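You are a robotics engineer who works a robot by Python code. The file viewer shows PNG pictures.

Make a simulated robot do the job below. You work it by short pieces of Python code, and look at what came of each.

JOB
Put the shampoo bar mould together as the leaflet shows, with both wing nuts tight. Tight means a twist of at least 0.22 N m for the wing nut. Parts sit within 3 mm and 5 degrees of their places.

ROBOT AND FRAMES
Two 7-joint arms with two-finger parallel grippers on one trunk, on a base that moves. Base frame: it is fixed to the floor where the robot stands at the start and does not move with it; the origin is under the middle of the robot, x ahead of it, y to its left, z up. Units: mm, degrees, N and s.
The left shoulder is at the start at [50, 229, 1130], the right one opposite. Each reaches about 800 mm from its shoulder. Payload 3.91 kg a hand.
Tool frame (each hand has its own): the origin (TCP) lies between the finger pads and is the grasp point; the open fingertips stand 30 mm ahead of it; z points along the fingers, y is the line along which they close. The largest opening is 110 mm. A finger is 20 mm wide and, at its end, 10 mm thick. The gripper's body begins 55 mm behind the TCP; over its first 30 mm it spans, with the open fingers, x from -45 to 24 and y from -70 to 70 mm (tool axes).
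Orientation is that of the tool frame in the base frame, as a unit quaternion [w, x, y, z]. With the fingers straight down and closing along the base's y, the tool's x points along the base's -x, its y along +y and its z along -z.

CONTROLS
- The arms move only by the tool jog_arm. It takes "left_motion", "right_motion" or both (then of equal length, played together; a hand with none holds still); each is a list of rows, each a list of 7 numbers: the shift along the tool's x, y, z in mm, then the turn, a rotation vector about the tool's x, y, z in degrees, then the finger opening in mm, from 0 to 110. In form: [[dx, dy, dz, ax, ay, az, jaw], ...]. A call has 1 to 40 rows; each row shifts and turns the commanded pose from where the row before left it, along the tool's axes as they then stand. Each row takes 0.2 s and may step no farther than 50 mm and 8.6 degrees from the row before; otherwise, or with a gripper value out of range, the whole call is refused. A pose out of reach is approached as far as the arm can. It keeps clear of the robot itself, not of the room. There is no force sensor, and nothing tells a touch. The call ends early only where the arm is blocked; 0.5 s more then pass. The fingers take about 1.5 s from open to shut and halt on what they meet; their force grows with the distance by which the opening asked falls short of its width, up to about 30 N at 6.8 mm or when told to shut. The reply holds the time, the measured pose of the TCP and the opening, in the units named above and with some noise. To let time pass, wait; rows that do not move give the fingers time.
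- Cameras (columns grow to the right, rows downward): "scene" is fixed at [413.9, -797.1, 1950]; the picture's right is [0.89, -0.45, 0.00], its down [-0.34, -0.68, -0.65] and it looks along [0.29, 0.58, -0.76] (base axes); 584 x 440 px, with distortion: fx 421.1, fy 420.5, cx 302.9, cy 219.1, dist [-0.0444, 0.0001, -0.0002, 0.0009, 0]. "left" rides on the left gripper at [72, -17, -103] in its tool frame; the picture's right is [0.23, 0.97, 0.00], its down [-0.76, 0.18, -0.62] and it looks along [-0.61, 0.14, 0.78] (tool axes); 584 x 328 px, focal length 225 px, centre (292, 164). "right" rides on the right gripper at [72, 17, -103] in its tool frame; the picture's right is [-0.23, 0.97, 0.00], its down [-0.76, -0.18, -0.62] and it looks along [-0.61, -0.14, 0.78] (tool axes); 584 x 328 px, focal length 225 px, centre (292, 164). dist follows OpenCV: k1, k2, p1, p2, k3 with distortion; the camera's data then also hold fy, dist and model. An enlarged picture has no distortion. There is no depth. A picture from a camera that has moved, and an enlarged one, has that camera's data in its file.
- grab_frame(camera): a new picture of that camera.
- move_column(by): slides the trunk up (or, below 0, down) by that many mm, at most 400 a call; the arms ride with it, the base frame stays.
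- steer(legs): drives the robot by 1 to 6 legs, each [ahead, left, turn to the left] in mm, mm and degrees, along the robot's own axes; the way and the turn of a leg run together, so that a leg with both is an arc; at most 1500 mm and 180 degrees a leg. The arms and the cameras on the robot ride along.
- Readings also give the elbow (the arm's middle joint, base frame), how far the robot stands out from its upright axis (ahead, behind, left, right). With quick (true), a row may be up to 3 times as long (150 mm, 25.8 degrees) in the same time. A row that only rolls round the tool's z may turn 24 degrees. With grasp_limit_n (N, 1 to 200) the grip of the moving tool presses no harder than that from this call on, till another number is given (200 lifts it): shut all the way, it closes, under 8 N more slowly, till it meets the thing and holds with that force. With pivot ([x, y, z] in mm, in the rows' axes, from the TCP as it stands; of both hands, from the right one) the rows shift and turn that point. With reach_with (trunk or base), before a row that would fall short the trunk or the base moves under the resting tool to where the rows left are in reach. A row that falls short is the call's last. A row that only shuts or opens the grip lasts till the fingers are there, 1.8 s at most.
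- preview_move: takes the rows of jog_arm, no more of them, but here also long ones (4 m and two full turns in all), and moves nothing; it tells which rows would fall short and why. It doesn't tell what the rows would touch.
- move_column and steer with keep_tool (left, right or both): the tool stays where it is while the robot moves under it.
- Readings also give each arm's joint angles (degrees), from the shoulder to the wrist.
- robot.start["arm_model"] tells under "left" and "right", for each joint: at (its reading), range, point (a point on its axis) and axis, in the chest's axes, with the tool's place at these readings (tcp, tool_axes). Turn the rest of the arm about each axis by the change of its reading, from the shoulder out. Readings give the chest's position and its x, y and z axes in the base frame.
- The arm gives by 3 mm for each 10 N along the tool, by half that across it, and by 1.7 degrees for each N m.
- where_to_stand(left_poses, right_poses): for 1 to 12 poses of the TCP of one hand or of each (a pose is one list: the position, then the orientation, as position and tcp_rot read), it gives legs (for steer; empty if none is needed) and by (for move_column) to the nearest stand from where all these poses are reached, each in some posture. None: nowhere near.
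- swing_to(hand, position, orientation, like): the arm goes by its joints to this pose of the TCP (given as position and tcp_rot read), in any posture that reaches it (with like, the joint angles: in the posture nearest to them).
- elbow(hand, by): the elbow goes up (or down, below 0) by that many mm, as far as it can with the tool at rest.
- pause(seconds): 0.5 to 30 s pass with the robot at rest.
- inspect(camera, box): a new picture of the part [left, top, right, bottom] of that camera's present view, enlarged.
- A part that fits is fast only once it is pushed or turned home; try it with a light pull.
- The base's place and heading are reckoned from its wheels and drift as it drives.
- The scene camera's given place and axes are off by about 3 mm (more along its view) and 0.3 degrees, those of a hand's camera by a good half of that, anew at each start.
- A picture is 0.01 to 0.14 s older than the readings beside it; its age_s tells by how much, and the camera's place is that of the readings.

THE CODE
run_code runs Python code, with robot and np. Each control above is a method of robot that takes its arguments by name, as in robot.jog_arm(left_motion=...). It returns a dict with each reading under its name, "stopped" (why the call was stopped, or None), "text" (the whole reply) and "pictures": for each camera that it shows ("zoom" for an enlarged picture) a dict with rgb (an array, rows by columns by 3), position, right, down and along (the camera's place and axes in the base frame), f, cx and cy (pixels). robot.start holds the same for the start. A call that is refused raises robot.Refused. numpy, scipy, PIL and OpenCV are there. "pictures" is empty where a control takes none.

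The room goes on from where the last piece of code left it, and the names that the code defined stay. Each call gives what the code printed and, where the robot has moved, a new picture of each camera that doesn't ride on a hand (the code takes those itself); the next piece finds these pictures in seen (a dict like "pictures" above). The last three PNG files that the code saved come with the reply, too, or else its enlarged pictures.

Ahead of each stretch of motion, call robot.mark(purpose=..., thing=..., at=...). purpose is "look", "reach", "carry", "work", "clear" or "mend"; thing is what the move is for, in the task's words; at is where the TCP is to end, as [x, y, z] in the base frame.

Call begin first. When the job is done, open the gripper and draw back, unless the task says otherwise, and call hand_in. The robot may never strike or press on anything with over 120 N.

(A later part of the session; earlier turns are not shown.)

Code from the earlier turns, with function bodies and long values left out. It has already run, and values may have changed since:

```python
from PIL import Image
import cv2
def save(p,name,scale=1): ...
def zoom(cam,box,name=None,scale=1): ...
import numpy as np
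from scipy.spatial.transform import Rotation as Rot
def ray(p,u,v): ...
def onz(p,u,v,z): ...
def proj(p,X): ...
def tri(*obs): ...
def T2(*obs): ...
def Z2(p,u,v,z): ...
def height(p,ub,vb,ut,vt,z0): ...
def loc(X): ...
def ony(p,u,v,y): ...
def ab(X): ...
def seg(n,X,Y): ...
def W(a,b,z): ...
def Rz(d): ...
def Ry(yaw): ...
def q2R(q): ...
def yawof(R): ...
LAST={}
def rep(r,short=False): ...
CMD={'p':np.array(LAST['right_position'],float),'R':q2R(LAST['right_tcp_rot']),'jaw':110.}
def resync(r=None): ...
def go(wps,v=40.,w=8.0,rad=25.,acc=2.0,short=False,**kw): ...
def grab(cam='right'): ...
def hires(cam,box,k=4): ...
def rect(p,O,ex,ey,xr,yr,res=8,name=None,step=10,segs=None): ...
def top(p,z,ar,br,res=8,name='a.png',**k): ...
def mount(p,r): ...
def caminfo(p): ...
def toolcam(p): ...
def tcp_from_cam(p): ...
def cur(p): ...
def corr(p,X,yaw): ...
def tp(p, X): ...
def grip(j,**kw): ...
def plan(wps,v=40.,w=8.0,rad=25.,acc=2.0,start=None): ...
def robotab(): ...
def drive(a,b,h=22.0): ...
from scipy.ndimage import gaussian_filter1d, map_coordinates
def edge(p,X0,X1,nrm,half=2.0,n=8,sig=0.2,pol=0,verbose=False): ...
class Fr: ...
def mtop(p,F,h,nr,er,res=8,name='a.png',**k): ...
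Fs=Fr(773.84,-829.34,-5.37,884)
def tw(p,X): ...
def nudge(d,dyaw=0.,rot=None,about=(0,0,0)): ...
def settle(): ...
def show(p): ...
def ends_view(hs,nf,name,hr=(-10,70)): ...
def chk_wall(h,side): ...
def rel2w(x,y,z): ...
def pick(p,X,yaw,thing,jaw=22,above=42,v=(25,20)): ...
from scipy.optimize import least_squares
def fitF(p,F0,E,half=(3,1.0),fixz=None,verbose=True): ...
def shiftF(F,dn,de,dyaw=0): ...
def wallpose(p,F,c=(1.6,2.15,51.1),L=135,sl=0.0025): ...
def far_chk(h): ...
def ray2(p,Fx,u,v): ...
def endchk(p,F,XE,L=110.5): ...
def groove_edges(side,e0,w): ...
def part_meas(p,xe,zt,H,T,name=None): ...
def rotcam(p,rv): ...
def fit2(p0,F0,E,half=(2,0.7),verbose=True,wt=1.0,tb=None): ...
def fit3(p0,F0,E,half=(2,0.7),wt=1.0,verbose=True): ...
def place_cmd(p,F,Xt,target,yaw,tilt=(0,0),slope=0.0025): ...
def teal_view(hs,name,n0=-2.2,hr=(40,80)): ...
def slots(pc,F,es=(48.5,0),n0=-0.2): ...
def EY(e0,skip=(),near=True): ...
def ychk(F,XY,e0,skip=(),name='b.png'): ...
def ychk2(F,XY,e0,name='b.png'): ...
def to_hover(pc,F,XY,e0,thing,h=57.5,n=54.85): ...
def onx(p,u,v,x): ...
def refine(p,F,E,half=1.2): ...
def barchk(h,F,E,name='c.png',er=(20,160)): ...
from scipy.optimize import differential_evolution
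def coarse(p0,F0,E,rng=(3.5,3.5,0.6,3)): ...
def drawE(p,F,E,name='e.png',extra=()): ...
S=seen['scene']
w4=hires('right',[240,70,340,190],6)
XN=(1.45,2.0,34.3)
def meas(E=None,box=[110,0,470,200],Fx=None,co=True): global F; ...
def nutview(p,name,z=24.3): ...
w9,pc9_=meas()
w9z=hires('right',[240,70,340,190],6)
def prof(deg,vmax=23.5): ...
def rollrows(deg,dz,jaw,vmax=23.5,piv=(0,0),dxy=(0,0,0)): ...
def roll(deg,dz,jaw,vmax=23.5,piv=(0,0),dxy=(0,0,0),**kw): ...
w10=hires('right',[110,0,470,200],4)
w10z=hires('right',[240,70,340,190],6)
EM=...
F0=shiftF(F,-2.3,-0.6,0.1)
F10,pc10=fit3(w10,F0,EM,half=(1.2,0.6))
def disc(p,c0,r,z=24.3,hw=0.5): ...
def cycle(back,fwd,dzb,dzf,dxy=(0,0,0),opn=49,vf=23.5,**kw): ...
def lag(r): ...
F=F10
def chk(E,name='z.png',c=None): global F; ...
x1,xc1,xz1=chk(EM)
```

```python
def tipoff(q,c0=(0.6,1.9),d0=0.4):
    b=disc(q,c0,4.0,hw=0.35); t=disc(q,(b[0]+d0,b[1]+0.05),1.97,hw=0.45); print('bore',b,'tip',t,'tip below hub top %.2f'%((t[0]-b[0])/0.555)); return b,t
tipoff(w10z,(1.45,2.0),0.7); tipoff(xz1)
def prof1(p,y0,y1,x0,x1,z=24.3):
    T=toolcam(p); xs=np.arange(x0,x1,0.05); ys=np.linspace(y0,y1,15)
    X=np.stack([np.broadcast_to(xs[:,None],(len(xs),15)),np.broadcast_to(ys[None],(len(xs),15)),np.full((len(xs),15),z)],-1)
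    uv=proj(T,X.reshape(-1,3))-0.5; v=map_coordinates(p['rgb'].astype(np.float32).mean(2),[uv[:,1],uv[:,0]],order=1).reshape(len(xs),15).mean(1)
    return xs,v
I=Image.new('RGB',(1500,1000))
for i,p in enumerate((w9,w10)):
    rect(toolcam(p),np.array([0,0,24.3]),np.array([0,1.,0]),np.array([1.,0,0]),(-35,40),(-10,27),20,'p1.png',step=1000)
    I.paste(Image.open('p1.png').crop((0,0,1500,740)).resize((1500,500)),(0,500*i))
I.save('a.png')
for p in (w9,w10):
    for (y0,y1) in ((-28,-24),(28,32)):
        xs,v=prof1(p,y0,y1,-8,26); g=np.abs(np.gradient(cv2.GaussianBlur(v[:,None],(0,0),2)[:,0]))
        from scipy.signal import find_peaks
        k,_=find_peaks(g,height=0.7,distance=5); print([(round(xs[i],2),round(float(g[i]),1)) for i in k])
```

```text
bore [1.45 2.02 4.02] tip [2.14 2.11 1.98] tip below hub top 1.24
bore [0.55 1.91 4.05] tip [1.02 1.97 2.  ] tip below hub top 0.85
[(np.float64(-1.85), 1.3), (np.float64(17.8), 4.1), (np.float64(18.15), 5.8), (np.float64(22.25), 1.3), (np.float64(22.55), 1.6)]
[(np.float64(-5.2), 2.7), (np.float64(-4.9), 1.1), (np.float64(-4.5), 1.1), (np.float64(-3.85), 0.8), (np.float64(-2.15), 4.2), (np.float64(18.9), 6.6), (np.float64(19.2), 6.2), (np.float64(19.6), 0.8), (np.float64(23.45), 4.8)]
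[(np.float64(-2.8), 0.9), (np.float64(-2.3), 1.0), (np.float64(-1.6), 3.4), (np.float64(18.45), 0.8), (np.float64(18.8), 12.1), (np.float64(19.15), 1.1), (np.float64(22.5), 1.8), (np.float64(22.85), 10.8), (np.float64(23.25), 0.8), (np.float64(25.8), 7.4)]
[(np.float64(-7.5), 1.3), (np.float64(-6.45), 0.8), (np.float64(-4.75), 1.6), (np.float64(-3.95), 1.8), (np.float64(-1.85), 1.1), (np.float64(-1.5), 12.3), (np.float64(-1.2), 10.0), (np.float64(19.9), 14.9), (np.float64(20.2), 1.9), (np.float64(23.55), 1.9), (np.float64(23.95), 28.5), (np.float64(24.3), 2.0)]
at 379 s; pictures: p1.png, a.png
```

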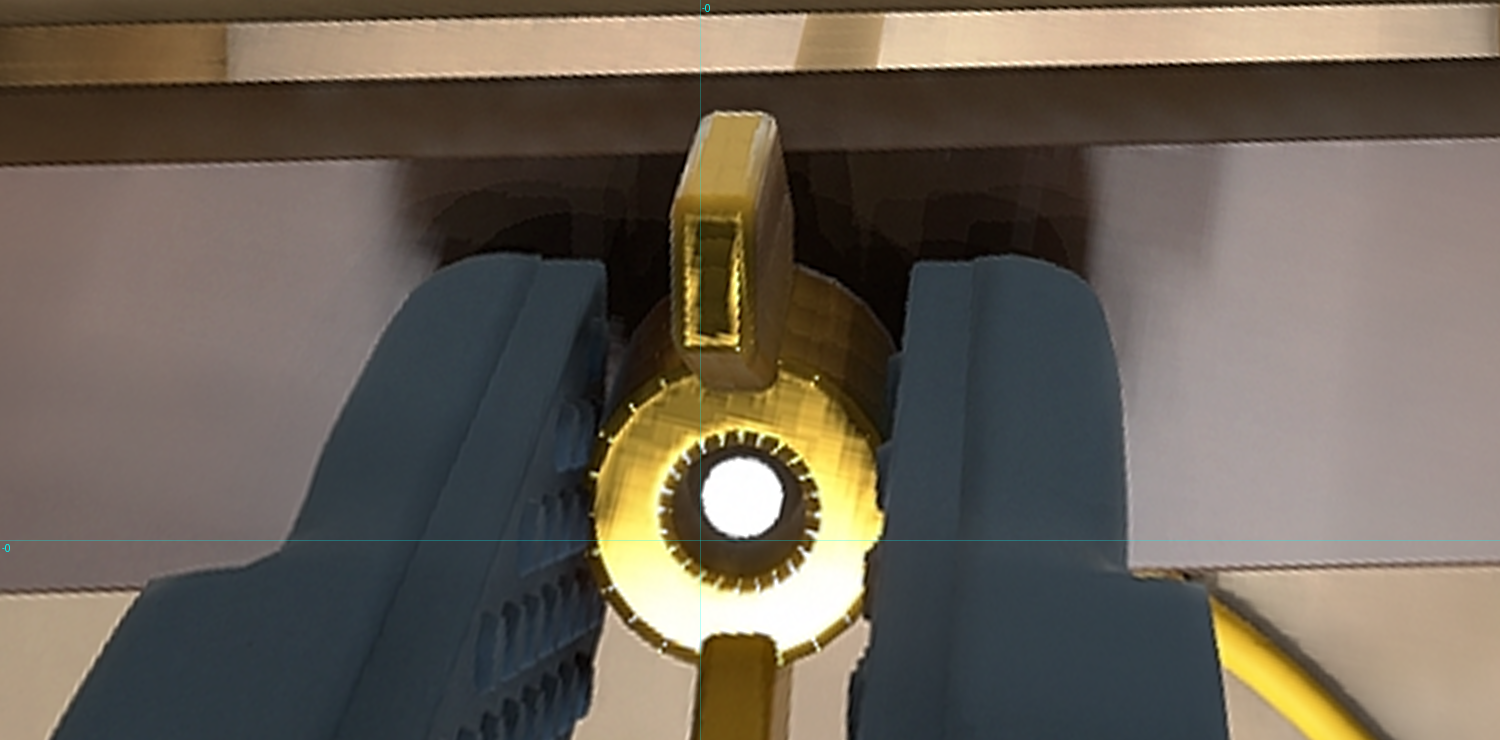

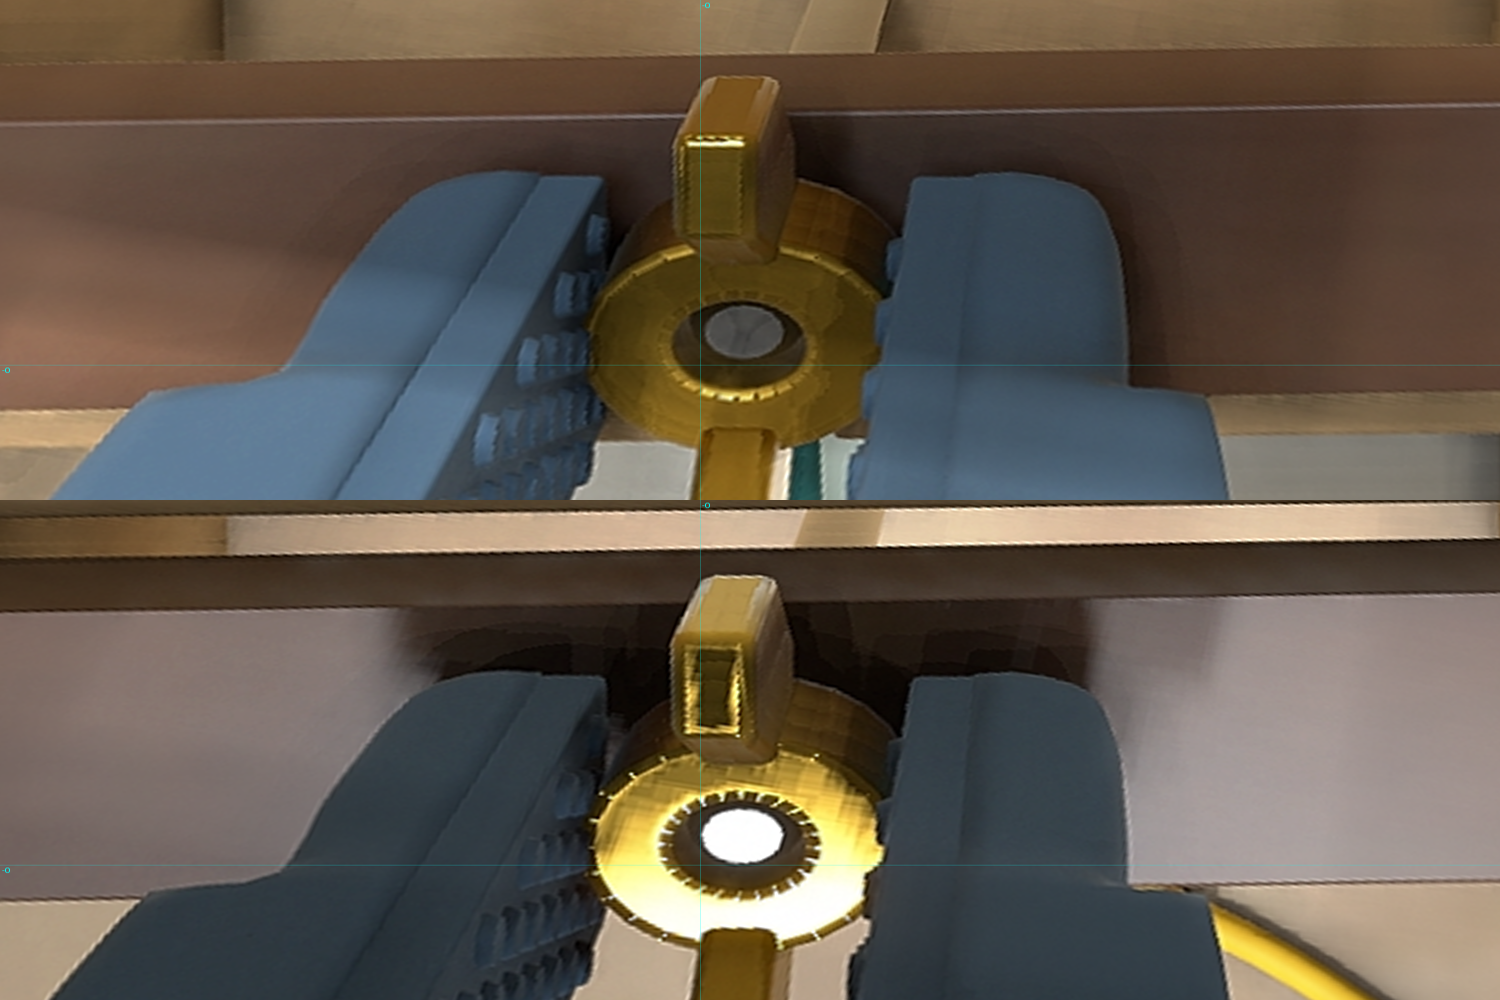

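```python
log=[]
for i in range(3):
    r=cycle(180,180,0.0,0.5,vf=23.5)
    assert r['stopped'] is None and 14<r['right_opening']<16
    x2,xc2,xz2=chk(EM,'z%d.png'%i)
    T_=toolcam(xz2)
    b,t=tipoff(xz2,(0.6,1.9),0.2-0.27*i); log.append(xz2)
    if (t[0]-b[0])/0.555>0.85-0.5*(i+1)+0.3: print('did not sink as expected'); break
```

```text
t 384.7 stop None | R ab [ 871.44 -663.67  983.8 ] yaw 89.60 tilt(a,b) 0.22 -0.13 jaw 15.0
   j [87.1, 52.9, -75.7, 62.6, -97.2, 99.8, 104.7] lag yaw -0.90 err [-7.76 -0.35 -1.93]
Fr(867.55,-784.55,-0.458,882.27) tilt [-0.42  0.16] res rms 0.18 worst [(2, -0.46), (2, -0.45), (9, -0.48)]
G [  0.06 119.22 103.66] relyaw 90.23
bore [0.91 1.9  4.05] tip [1.09 1.89 2.01] tip below hub top 0.32
t 390.8 stop None | R ab [ 871.44 -664.21  983.3 ] yaw 89.35 tilt(a,b) 0.06 -0.10 jaw 14.9
   j [87.8, 52.8, -77.1, 62.3, -96.5, 99.3, 104.8] lag yaw -1.15 err [-7.76 -0.89 -1.93]
Fr(869.13,-785.04,0.455,882.64) tilt [-0.37  0.15] res rms 0.11 worst [(0, 0.23), (0, 0.2), (8, 0.33)]
G [  0.53 118.93 102.67] relyaw 88.97
bore [0.37 1.92 4.04] tip [0.25 1.84 2.02] tip below hub top -0.22
t 396.9 stop None | R ab [ 871.17 -664.86  983.5 ] yaw 89.35 tilt(a,b) 0.19 0.13 jaw 14.9
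   j [86.6, 52.9, -75.6, 62.5, -97.2, 99.3, 104.8] lag yaw -1.15 err [-8.02 -1.54 -1.23]
Fr(868.00,-785.12,0.150,882.82) tilt [-0.37  0.17] res rms 0.12 worst [(9, -0.45), (0, 0.23), (8, 0.37)]
G [  0.51 119.36 102.02] relyaw 89.34
bore [0.83 1.89 4.06] tip [0.43 1.75 2.03] tip below hub top -0.72
at 397 s; pictures: scene, z0.png, z1.png, z2.png
```

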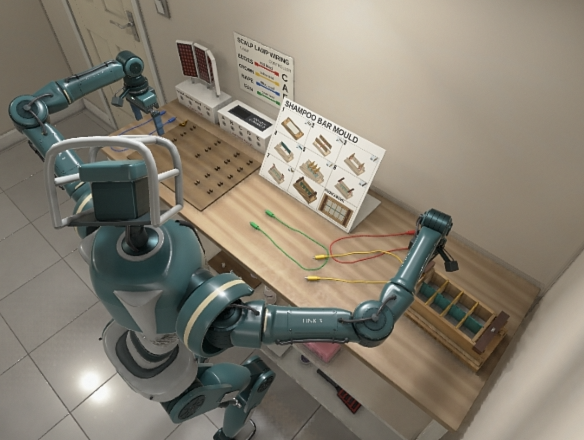

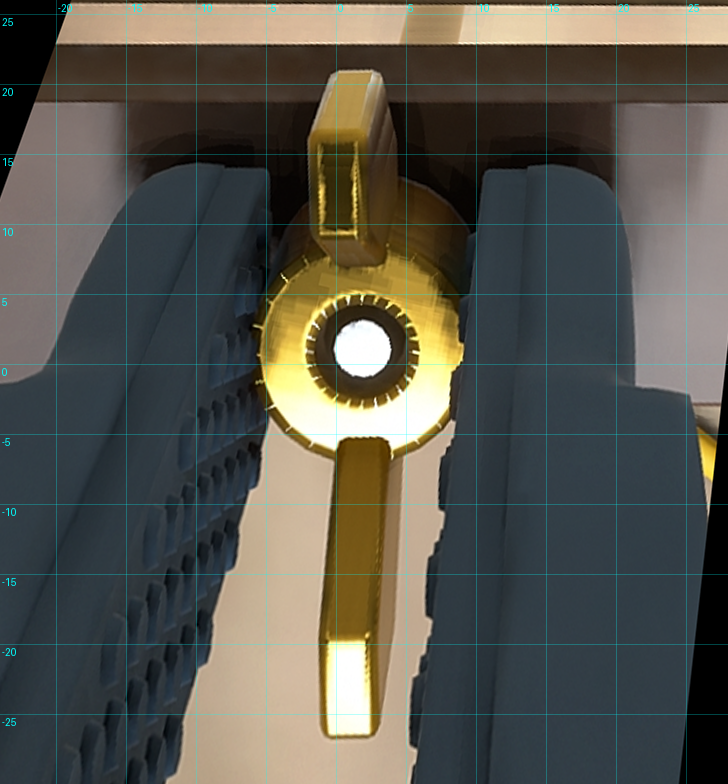

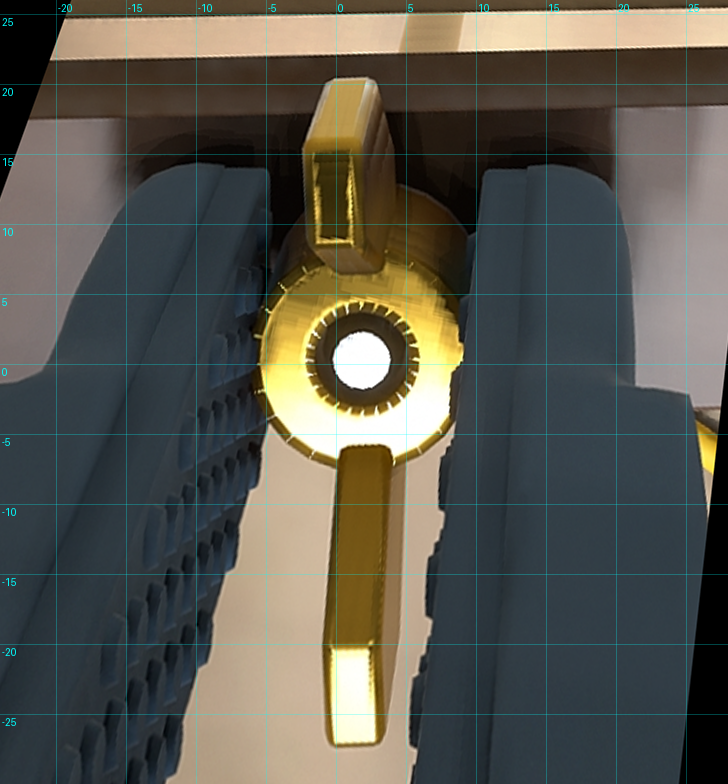

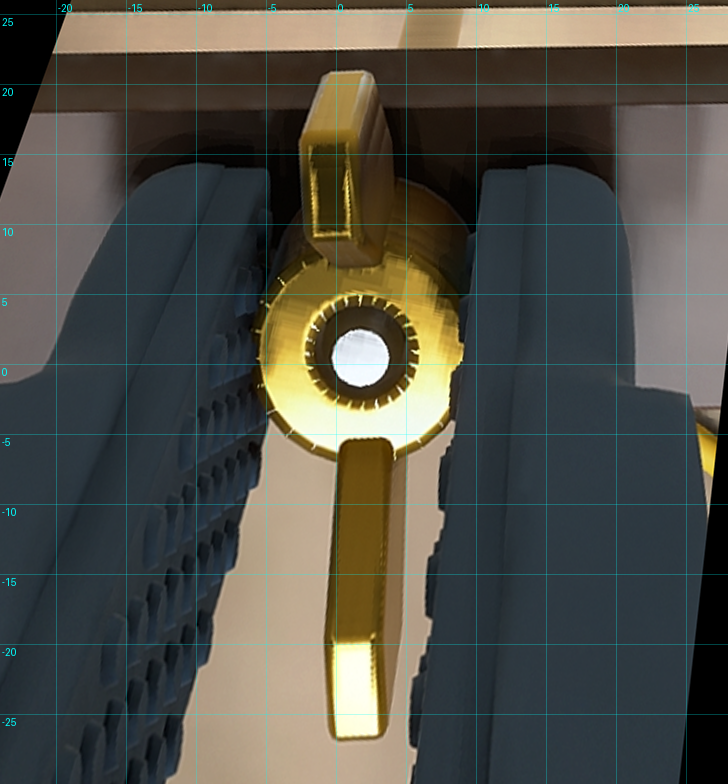

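```python
r=cycle(198,110,0.0,0.3,vf=20,grasp_limit_n=18)
def wv(name='z.png'):
    q=hires('right',[235,70,350,190],6)
    rect(toolcam(q),np.array([0,0,14.3]),np.array([0,1.,0]),np.array([1.,0,0]),(-22,26),(-24,26),14,name,step=5); return q
q1=wv(); tipoff(q1,(0.6,1.9),-0.55)
```

```text
t 403.0 stop None | R ab [ 871.14 -665.49  982.2 ] yaw -182.55 tilt(a,b) -0.11 0.02 jaw 14.7
   j [87.2, 53.0, -76.6, 62.6, -96.8, 99.1, 16.8] lag yaw -1.05 err [-8.06 -2.17 -2.23]
bore [0.58 2.22 4.  ] tip [-0.52  1.65  2.03] tip below hub top -1.98
at 403 s; pictures: scene, z.png
```

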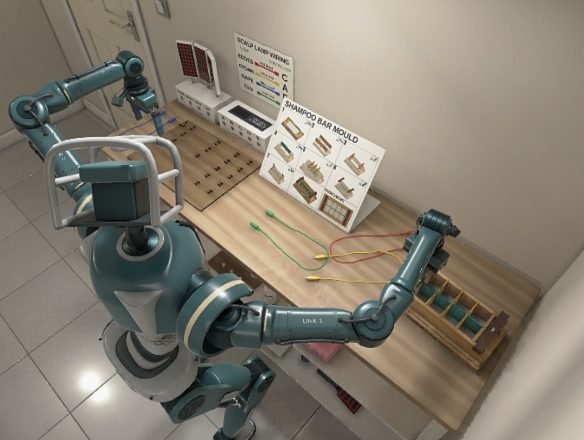

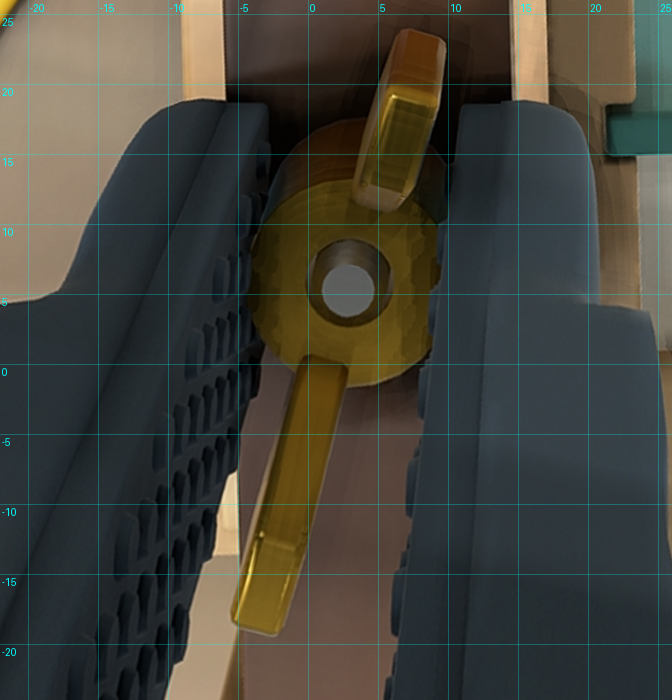

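```python
def wingang(q,c=(0.6,2.0),rng=(-40,35)):
    T=toolcam(q); g=cv2.GaussianBlur(q['rgb'].astype(np.float32),(0,0),1.2)
    mag=np.sqrt(np.sqrt((cv2.Sobel(g,cv2.CV_32F,1,0)**2+cv2.Sobel(g,cv2.CV_32F,0,1)**2).sum(2)))
    L=[]
    for s in (-1,1):
        for t in (-1.7,1.7):
            L+=[(s*r_,t,14.3) for r_ in np.linspace(13,19.3,10)]+[(s*(6.2+6.6*u),t,24.3-10*u) for u in np.linspace(0,1,10)]
        L+=[(s*19.5,t,14.4) for t in np.linspace(-1.5,1.5,5)]
    L=np.array(L)
    def f(x):
        a=np.radians(x[0]); X=np.c_[c[0]+x[1]+L[:,0]*np.cos(a)-L[:,1]*np.sin(a),c[1]+x[2]+L[:,0]*np.sin(a)+L[:,1]*np.cos(a),L[:,2]+x[3]]
        uv=proj(T,X)-0.5; return -map_coordinates(mag,[uv[:,1],uv[:,0]],order=1).mean()
    s=differential_evolution(f,[rng,(-1.5,1.5),(-0.8,0.8),(-1.5,1.5)],seed=1,popsize=30,maxiter=80,tol=1e-3); return s.x,-s.fun
print(wingang(q1),wingang(xz2),wingang(xz1))
r=roll(48,0.13,0,vmax=14)
q2=wv(); print(wingang(q2))
```

```text
(array([16.9 ,  0.76,  0.38, -1.06]), np.float64(10.006017684936523)) (array([-1.68, -0.46, -0.24,  0.78]), np.float64(13.678152084350586)) (array([ 0.45, -0.64, -0.23,  0.75]), np.float64(13.390316009521484))
t 404.7 stop None | R ab [ 871.47 -665.2   982.1 ] yaw -230.96 tilt(a,b) 0.09 -0.07 jaw 14.4
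   j [87.5, 53.2, -77.3, 62.8, -96.3, 98.6, 65.2] lag yaw -1.46 err [-7.73 -1.88 -2.2 ]
(array([18.36, -0.84, -0.36, -0.19]), np.float32(14.295045))
at 405 s; pictures: scene, z.png
```

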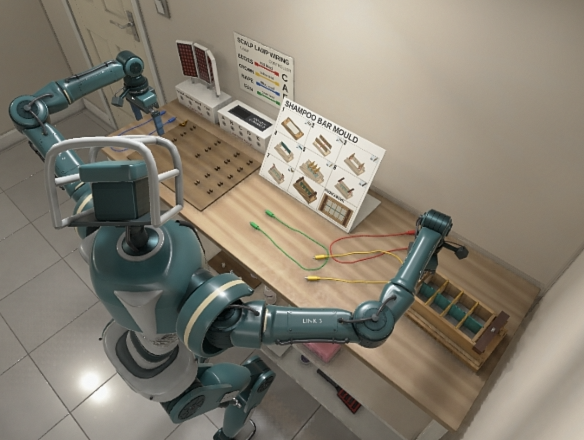

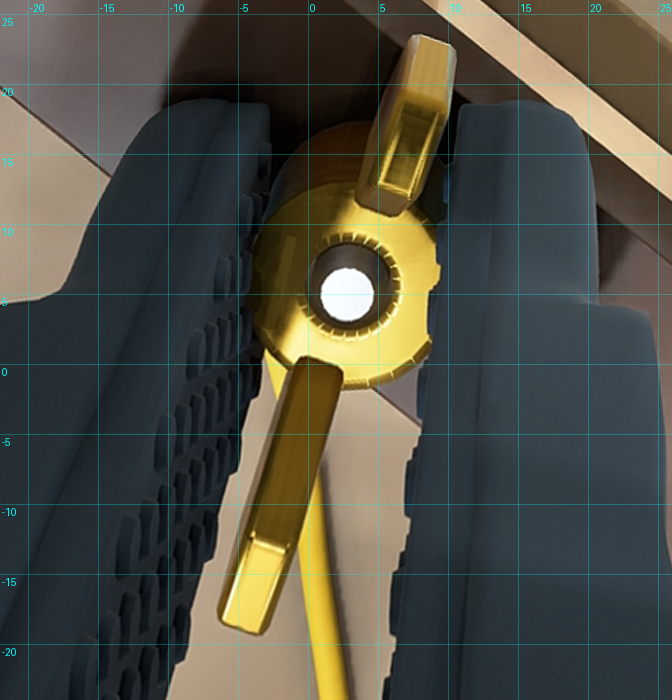

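```python
def steps(n,deg=48,ref=None):
    global qq
    for i in range(n):
        r=roll(deg,deg/360,0,vmax=16); l=lag(r)
        qq=wv('z%d.png'%i); x,sc=wingang(qq); print('   wing',x,sc)
        if r['stopped'] or x[0]<ref-6 or l>-0.6 or r['right_opening']>15.6: print('RESISTANCE'); break
    return r
r=steps(1,48,ref=18)
```

```text
t 406.0 stop None | R ab [ 871.27 -665.44  982.1 ] yaw 81.24 tilt(a,b) 0.14 0.21 jaw 14.4
   j [86.5, 53.0, -75.4, 62.7, -97.3, 99.2, 112.9] lag yaw -1.26 err [-7.93 -2.12 -2.07]
   j [86.5, 53.0, -75.4, 62.7, -97.3, 99.2, 112.9] lag yaw -1.26 err [-7.93 -2.12 -2.07]
   wing [19.69 -1.15 -0.14  0.13] 13.458110809326172
at 406 s; pictures: scene, z0.png
```

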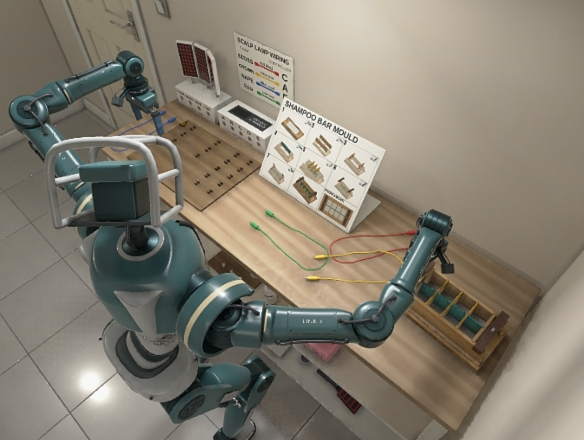

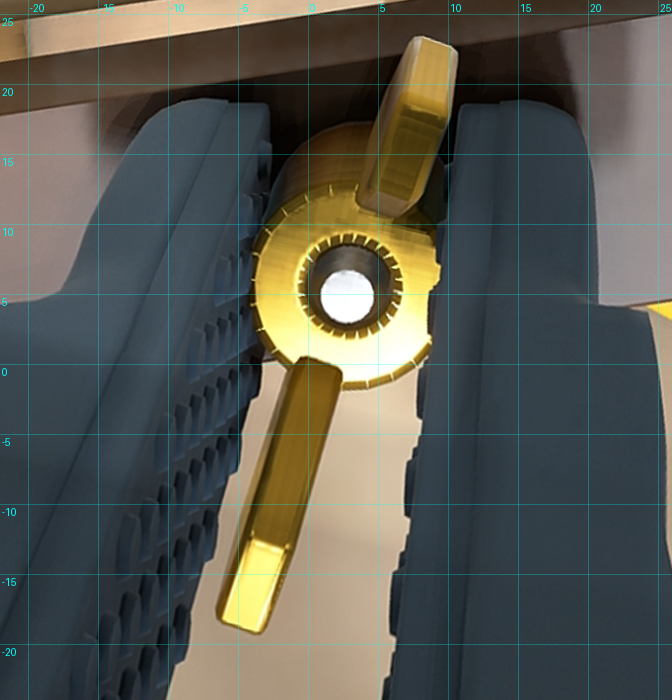

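```python
r=cycle(180,48,0.0,0.13,vf=16)
qq=wv('z.png'); x,sc=wingang(qq); print('   wing',x,sc)
if x[0]>12 and lag(r)<-0.6:
    r=steps(3,48,ref=x[0])
```

```text
t 411.2 stop None | R ab [ 869.2  -665.47  982.6 ] yaw -146.97 tilt(a,b) -0.08 -0.35 jaw 14.2
   j [87.8, 53.1, -77.8, 62.6, -96.2, 98.8, -18.9] lag yaw -1.47 err [-9.99 -2.15 -1.44]
   wing [20.11 -0.23  0.05  0.64] 10.895014762878418
   j [87.8, 53.1, -77.8, 62.6, -96.2, 98.8, -18.9] lag yaw -1.47 err [-9.99 -2.15 -1.44]
t 412.5 stop None | R ab [ 870.25 -664.49  983.  ] yaw -194.66 tilt(a,b) -0.18 -0.18 jaw 14.6
   j [88.8, 53.0, -79.2, 62.3, -95.4, 98.7, 29.0] lag yaw -1.16 err [-8.95 -1.17 -0.91]
   j [88.8, 53.0, -79.2, 62.3, -95.4, 98.7, 29.0] lag yaw -1.16 err [-8.95 -1.17 -0.91]
   wing [20.46  1.5   0.4  -1.44] 11.294954299926758
t 413.7 stop None | R ab [ 871.33 -663.95  981.6 ] yaw -242.35 tilt(a,b) 0.01 -0.16 jaw 14.2
   j [87.8, 52.9, -77.4, 62.5, -96.3, 99.1, 76.8] lag yaw -0.85 err [-7.87 -0.63 -2.17]
   j [87.8, 52.9, -77.4, 62.5, -96.3, 99.1, 76.8] lag yaw -0.85 err [-7.87 -0.63 -2.17]
   wing [19.51 -0.4  -0.34  0.98] 15.114242553710938
t 415.1 stop None | R ab [ 870.91 -665.51  982.7 ] yaw 69.30 tilt(a,b) 0.05 -0.10 jaw 14.2
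   j [86.8, 52.7, -75.5, 62.4, -97.4, 99.6, 125.0] lag yaw -1.20 err [-8.28 -2.19 -0.94]
   j [86.8, 52.7, -75.5, 62.4, -97.4, 99.6, 125.0] lag yaw -1.20 err [-8.28 -2.19 -0.94]
   wing [20.71 -0.07  0.1   1.49] 12.520989418029785
at 415 s; pictures: scene, z0.png, z1.png, z2.png
```

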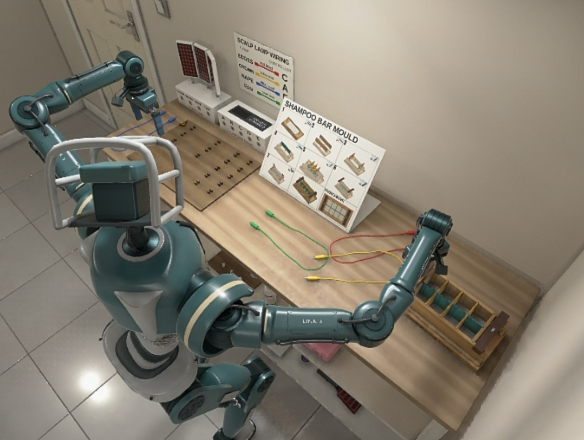

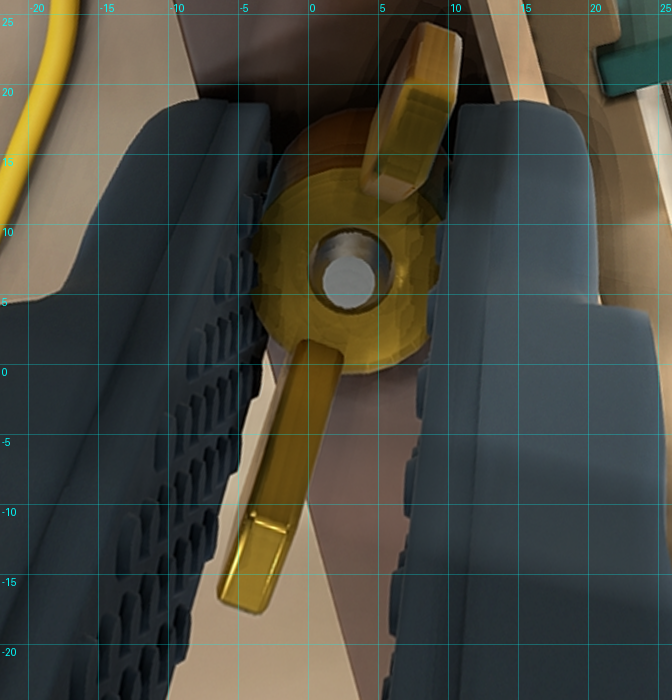

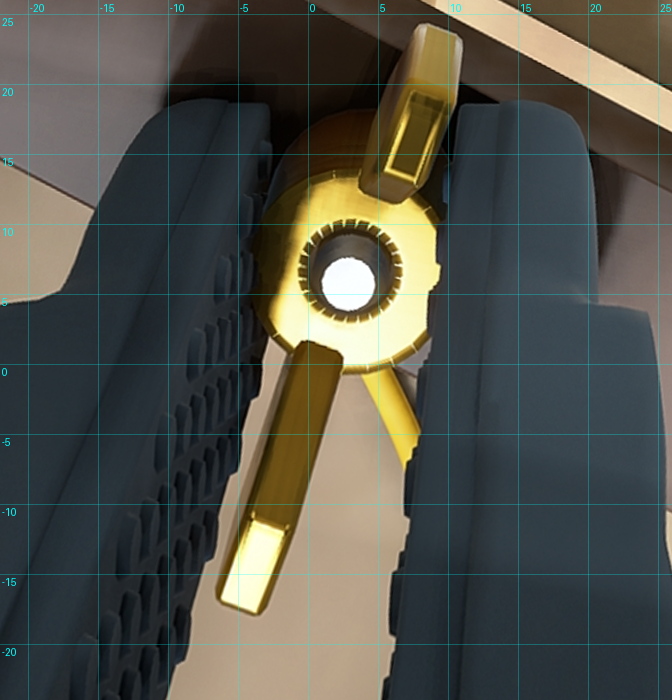

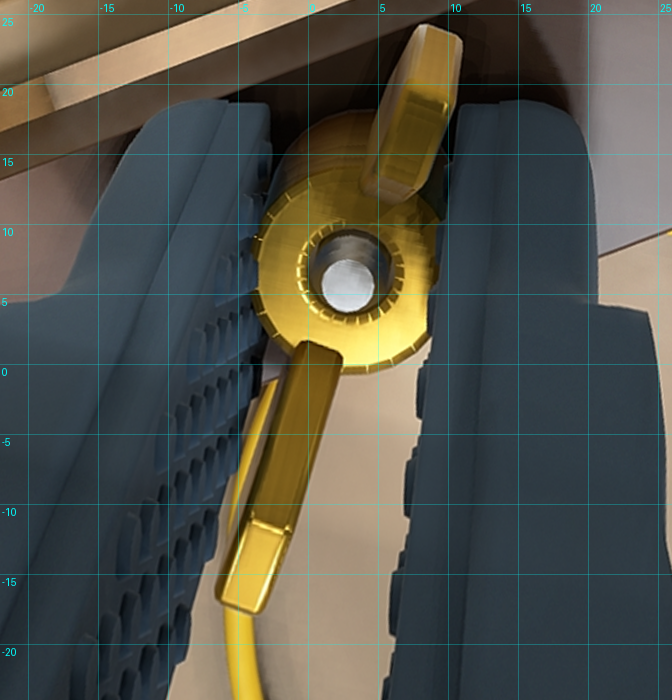

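```python
tipoff(qq,(1.5,2.0),-0.95)
p=hires('right',[110,0,470,200],4)
EM2=[((52.3,56,55),(52.3,90,55),(1,0,0),0),((62.1,50,55),(62.1,100,55),(1,0,0),0),((-52.3,76,55),(-52.3,90,55),(1,0,0),0),((-62.1,84,55),(-62.1,100,55),(1,0,0),0)]+groove_edges(1,48.5,5)+groove_edges(1,99,9)+groove_edges(-1,99,9)
F0=coarse(p,F,EM2,rng=(2.5,2.5,0.6,2.0)); F,pc=fit3(p,F0,EM2,half=(1.2,0.6)); drawE(pc,F,EM2)
print('G',F.loc(cur(pc)[0]),'relyaw %.2f'%(yawof(cur(pc)[1])-F.yaw))
uv=proj(S,np.array([Fs(0,119,70)]))[0]
zn=zoom('scene',[uv[0]-20,uv[1]-15,uv[0]+20,uv[1]+15],'z.png')
```

```text
bore [0.98 1.98 4.  ] tip [-0.15  1.63  2.03] tip below hub top -2.04
Fr(868.28,-785.13,-0.123,880.60) tilt [-0.32  0.29] res rms 0.11 worst [(3, 0.73), (8, 0.39), (1, -0.23)]
G [  0.74 119.5  101.17] relyaw 69.40
at 415 s; pictures: e.png, z.png
```

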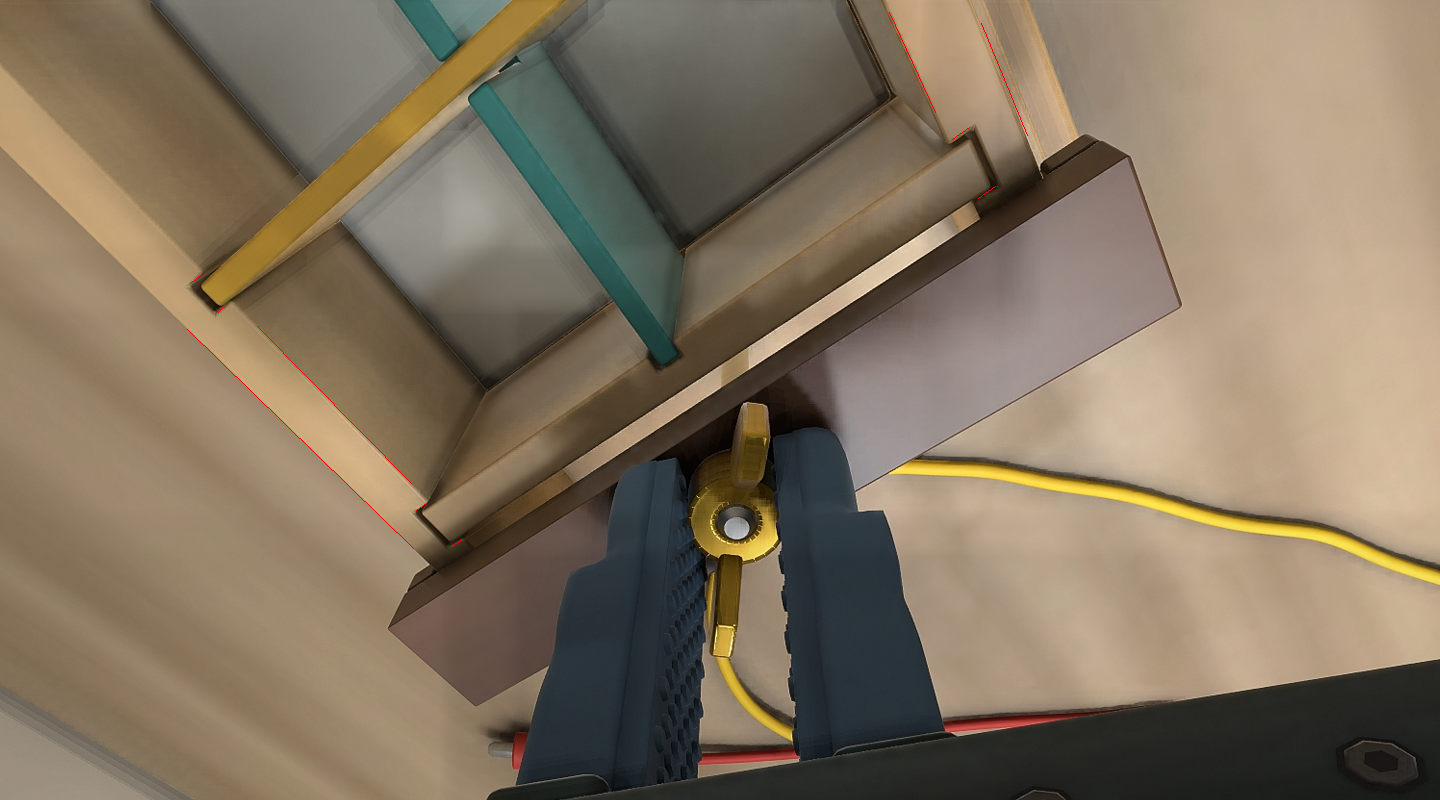

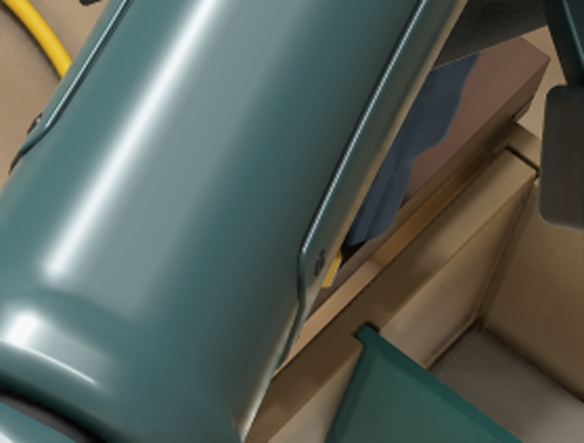

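```python
r=cycle(180,48,0.0,0.13,vf=16)
qq=wv('z.png'); x,sc=wingang(qq); print('   wing',x,sc)
if x[0]>14 and lag(r)<-0.6:
    r=steps(3,48,ref=x[0])
```

```text
t 420.8 stop None | R ab [ 870.46 -666.62  982.4 ] yaw -158.82 tilt(a,b) -0.12 -0.11 jaw 14.2
   j [88.8, 53.1, -79.3, 62.4, -95.3, 98.5, -7.0] lag yaw -1.32 err [-8.73 -3.3  -1.11]
   wing [20.86  1.5   0.41 -1.17] 10.36973
   j [88.8, 53.1, -79.3, 62.4, -95.3, 98.5, -7.0] lag yaw -1.32 err [-8.73 -3.3  -1.11]
t 422.1 stop None | R ab [ 870.04 -665.26  983.3 ] yaw -206.70 tilt(a,b) -0.20 -0.16 jaw 14.2
   j [88.0, 53.0, -77.7, 62.5, -96.1, 99.1, 41.0] lag yaw -1.20 err [-9.16 -1.95 -0.08]
   j [88.0, 53.0, -77.7, 62.5, -96.1, 99.1, 41.0] lag yaw -1.20 err [-9.16 -1.95 -0.08]
   wing [21.17  1.47  0.4  -1.07] 12.440342
t 423.5 stop None | R ab [ 870.19 -665.43  982.5 ] yaw -254.82 tilt(a,b) -0.01 -0.16 jaw 14.2
   j [86.9, 52.9, -75.9, 62.6, -97.2, 99.5, 89.1] lag yaw -1.32 err [-9.01 -2.11 -0.74]
   j [86.9, 52.9, -75.9, 62.6, -97.2, 99.5, 89.1] lag yaw -1.32 err [-9.01 -2.11 -0.74]
   wing [19.33 -0.43 -0.38  1.5 ] 14.93278
t 424.8 stop None | R ab [ 869.75 -667.85  981.3 ] yaw 57.29 tilt(a,b) 0.00 0.00 jaw 14.7
   j [87.7, 53.2, -76.9, 62.6, -96.6, 99.2, 136.9] lag yaw -1.21 err [-9.44 -4.53 -1.81]
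   j [87.7, 53.2, -76.9, 62.6, -96.6, 99.2, 136.9] lag yaw -1.21 err [-9.44 -4.53 -1.81]
   wing [-9.46 -1.15 -0.01 -1.33] 12.335440635681152
RESISTANCE
at 425 s; pictures: scene, z0.png, z1.png, z2.png
```

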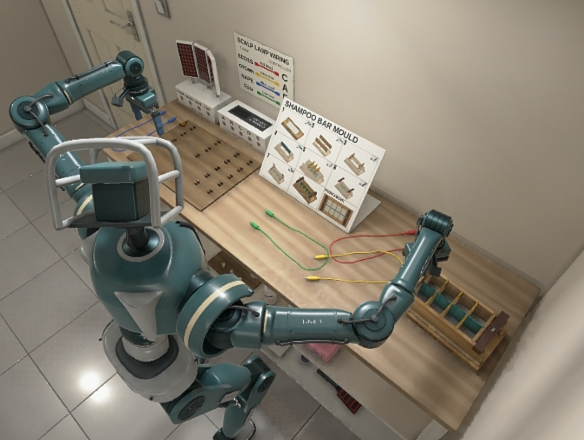

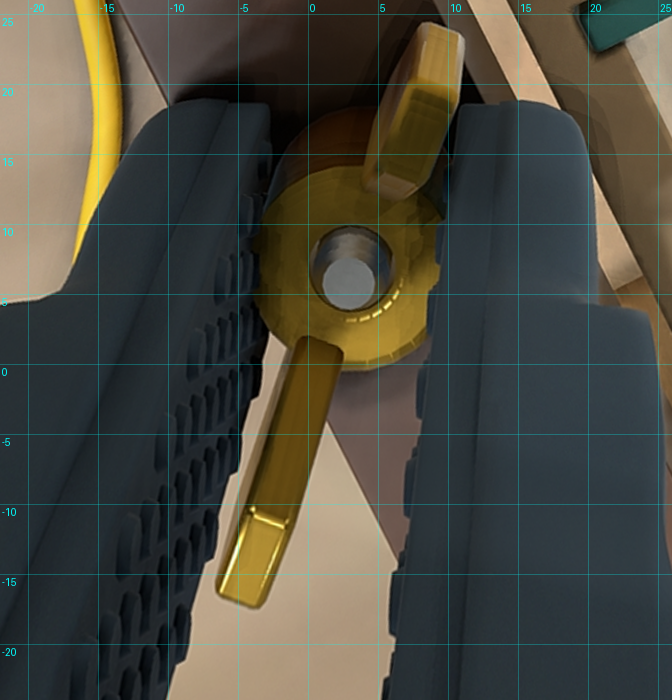

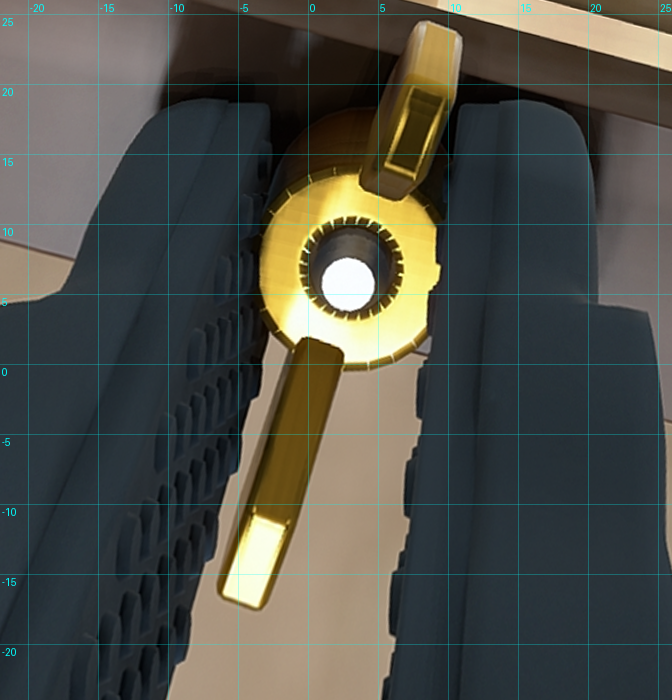

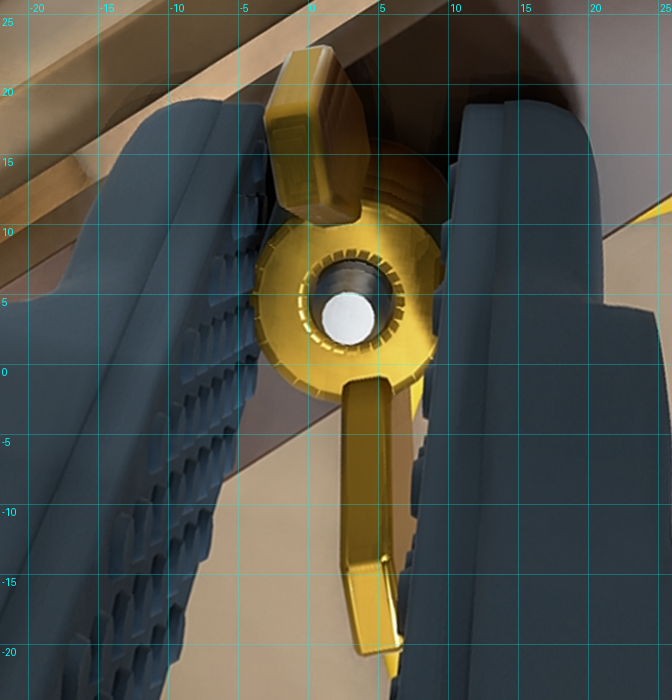

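```python
r=roll(20,0.0,0,vmax=6,dxy=-1.2*CMD['R'][:,0])
qq=wv('z.png'); print(wingang(qq,rng=(-45,0)))
```

```text
t 426.0 stop None | R ab [ 872.42 -665.79  983.4 ] yaw 37.84 tilt(a,b) -0.07 -0.36 jaw 14.5
   j [87.3, 52.8, -76.3, 62.5, -97.3, 99.5, 156.5] lag yaw -0.66 err [-7.41 -3.5   0.29]
(array([-25.71,   0.08,  -0.1 ,   0.09]), np.float64(9.26017951965332))
at 426 s; pictures: scene, z.png
```

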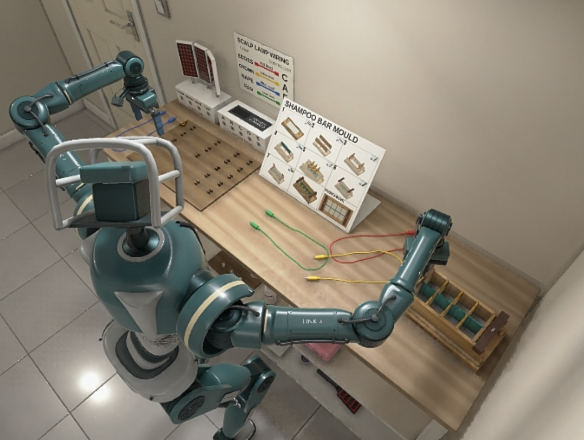

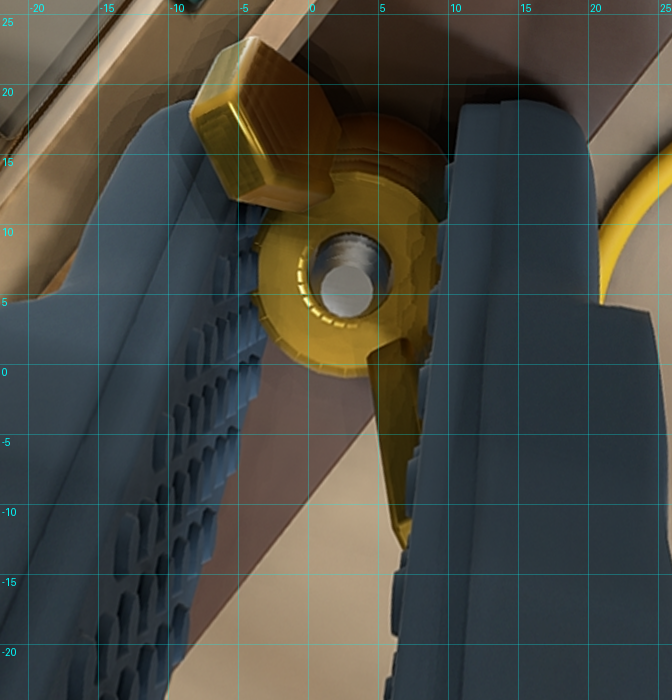

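```python
r=roll(4,0.0,0,vmax=2)
qq=wv('z.png'); print(wingang(qq,rng=(-45,0)))
r=settle(); lag(r); print(r['right_opening'])
```

```text
t 426.9 stop None | R ab [ 872.38 -665.89  983.4 ] yaw 33.95 tilt(a,b) 0.05 -0.46 jaw 14.5
   j [87.3, 52.7, -76.2, 62.5, -97.4, 99.6, 160.3] lag yaw -0.55 err [-7.45 -3.59  0.29]
(array([-26.41,  -0.17,  -0.15,   0.55]), np.float64(9.431817054748535))
   j [87.3, 52.7, -76.2, 62.4, -97.4, 99.6, 160.5] lag yaw -0.71 err [-7.45 -3.59  0.29]
14.5
at 427 s; pictures: scene, z.png
```

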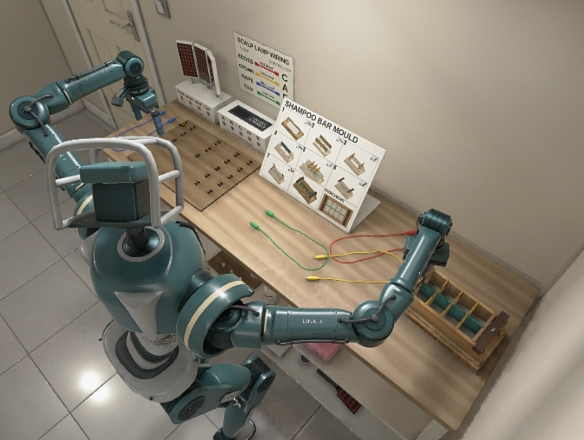

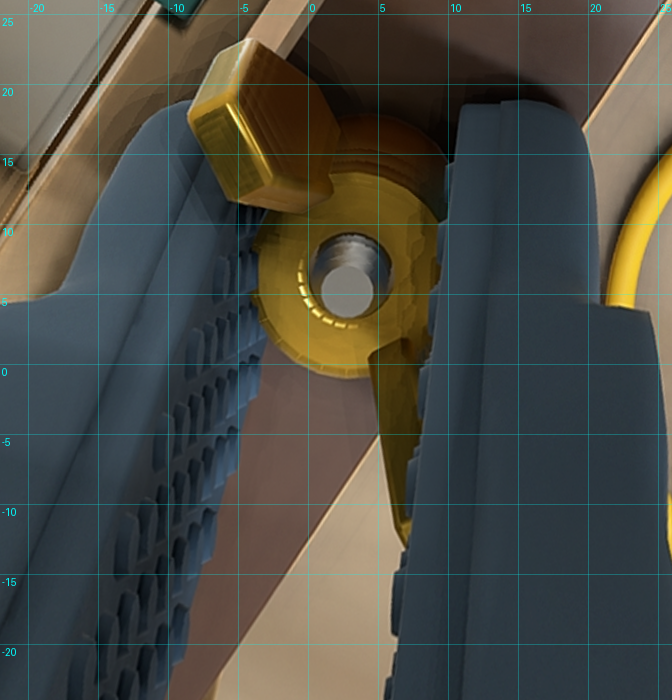

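```python
p=hires('right',[110,0,470,200],4)
mtop(p,F,55,(-80,80),(0,170),6,'a.png'); show(p); print(F)
uv=proj(S,np.array([Fs(0,0,30)]))[0]
zn=hires('scene',[380,250,520,385],5)
E_=[((-62.3,-135,55),(-62.3,135,55),0,0),((62.3,-135,55),(62.3,135,55),0,0),((-52.3,-135,55),(-52.3,135,55),0,0),((52.3,-135,55),(52.3,135,55),0,0),((-52,-48.5,55),(52,-48.5,55),0,0),((-52,0,55),(52,0,55),0,0)]
drawE(zn,Fs,E_,'e.png')
mtop(zn,Fs,55,(-90,90),(-170,170),4,'z.png')
```

```text
cam G [ 869.33 -663.75  984.49] yaw 33.84 tilt a 0.07 b -0.38 minus cmd [-10.49  -1.46   1.38]
Fr(868.28,-785.13,-0.123,880.60)
at 427 s; pictures: a.png, e.png, z.png
```

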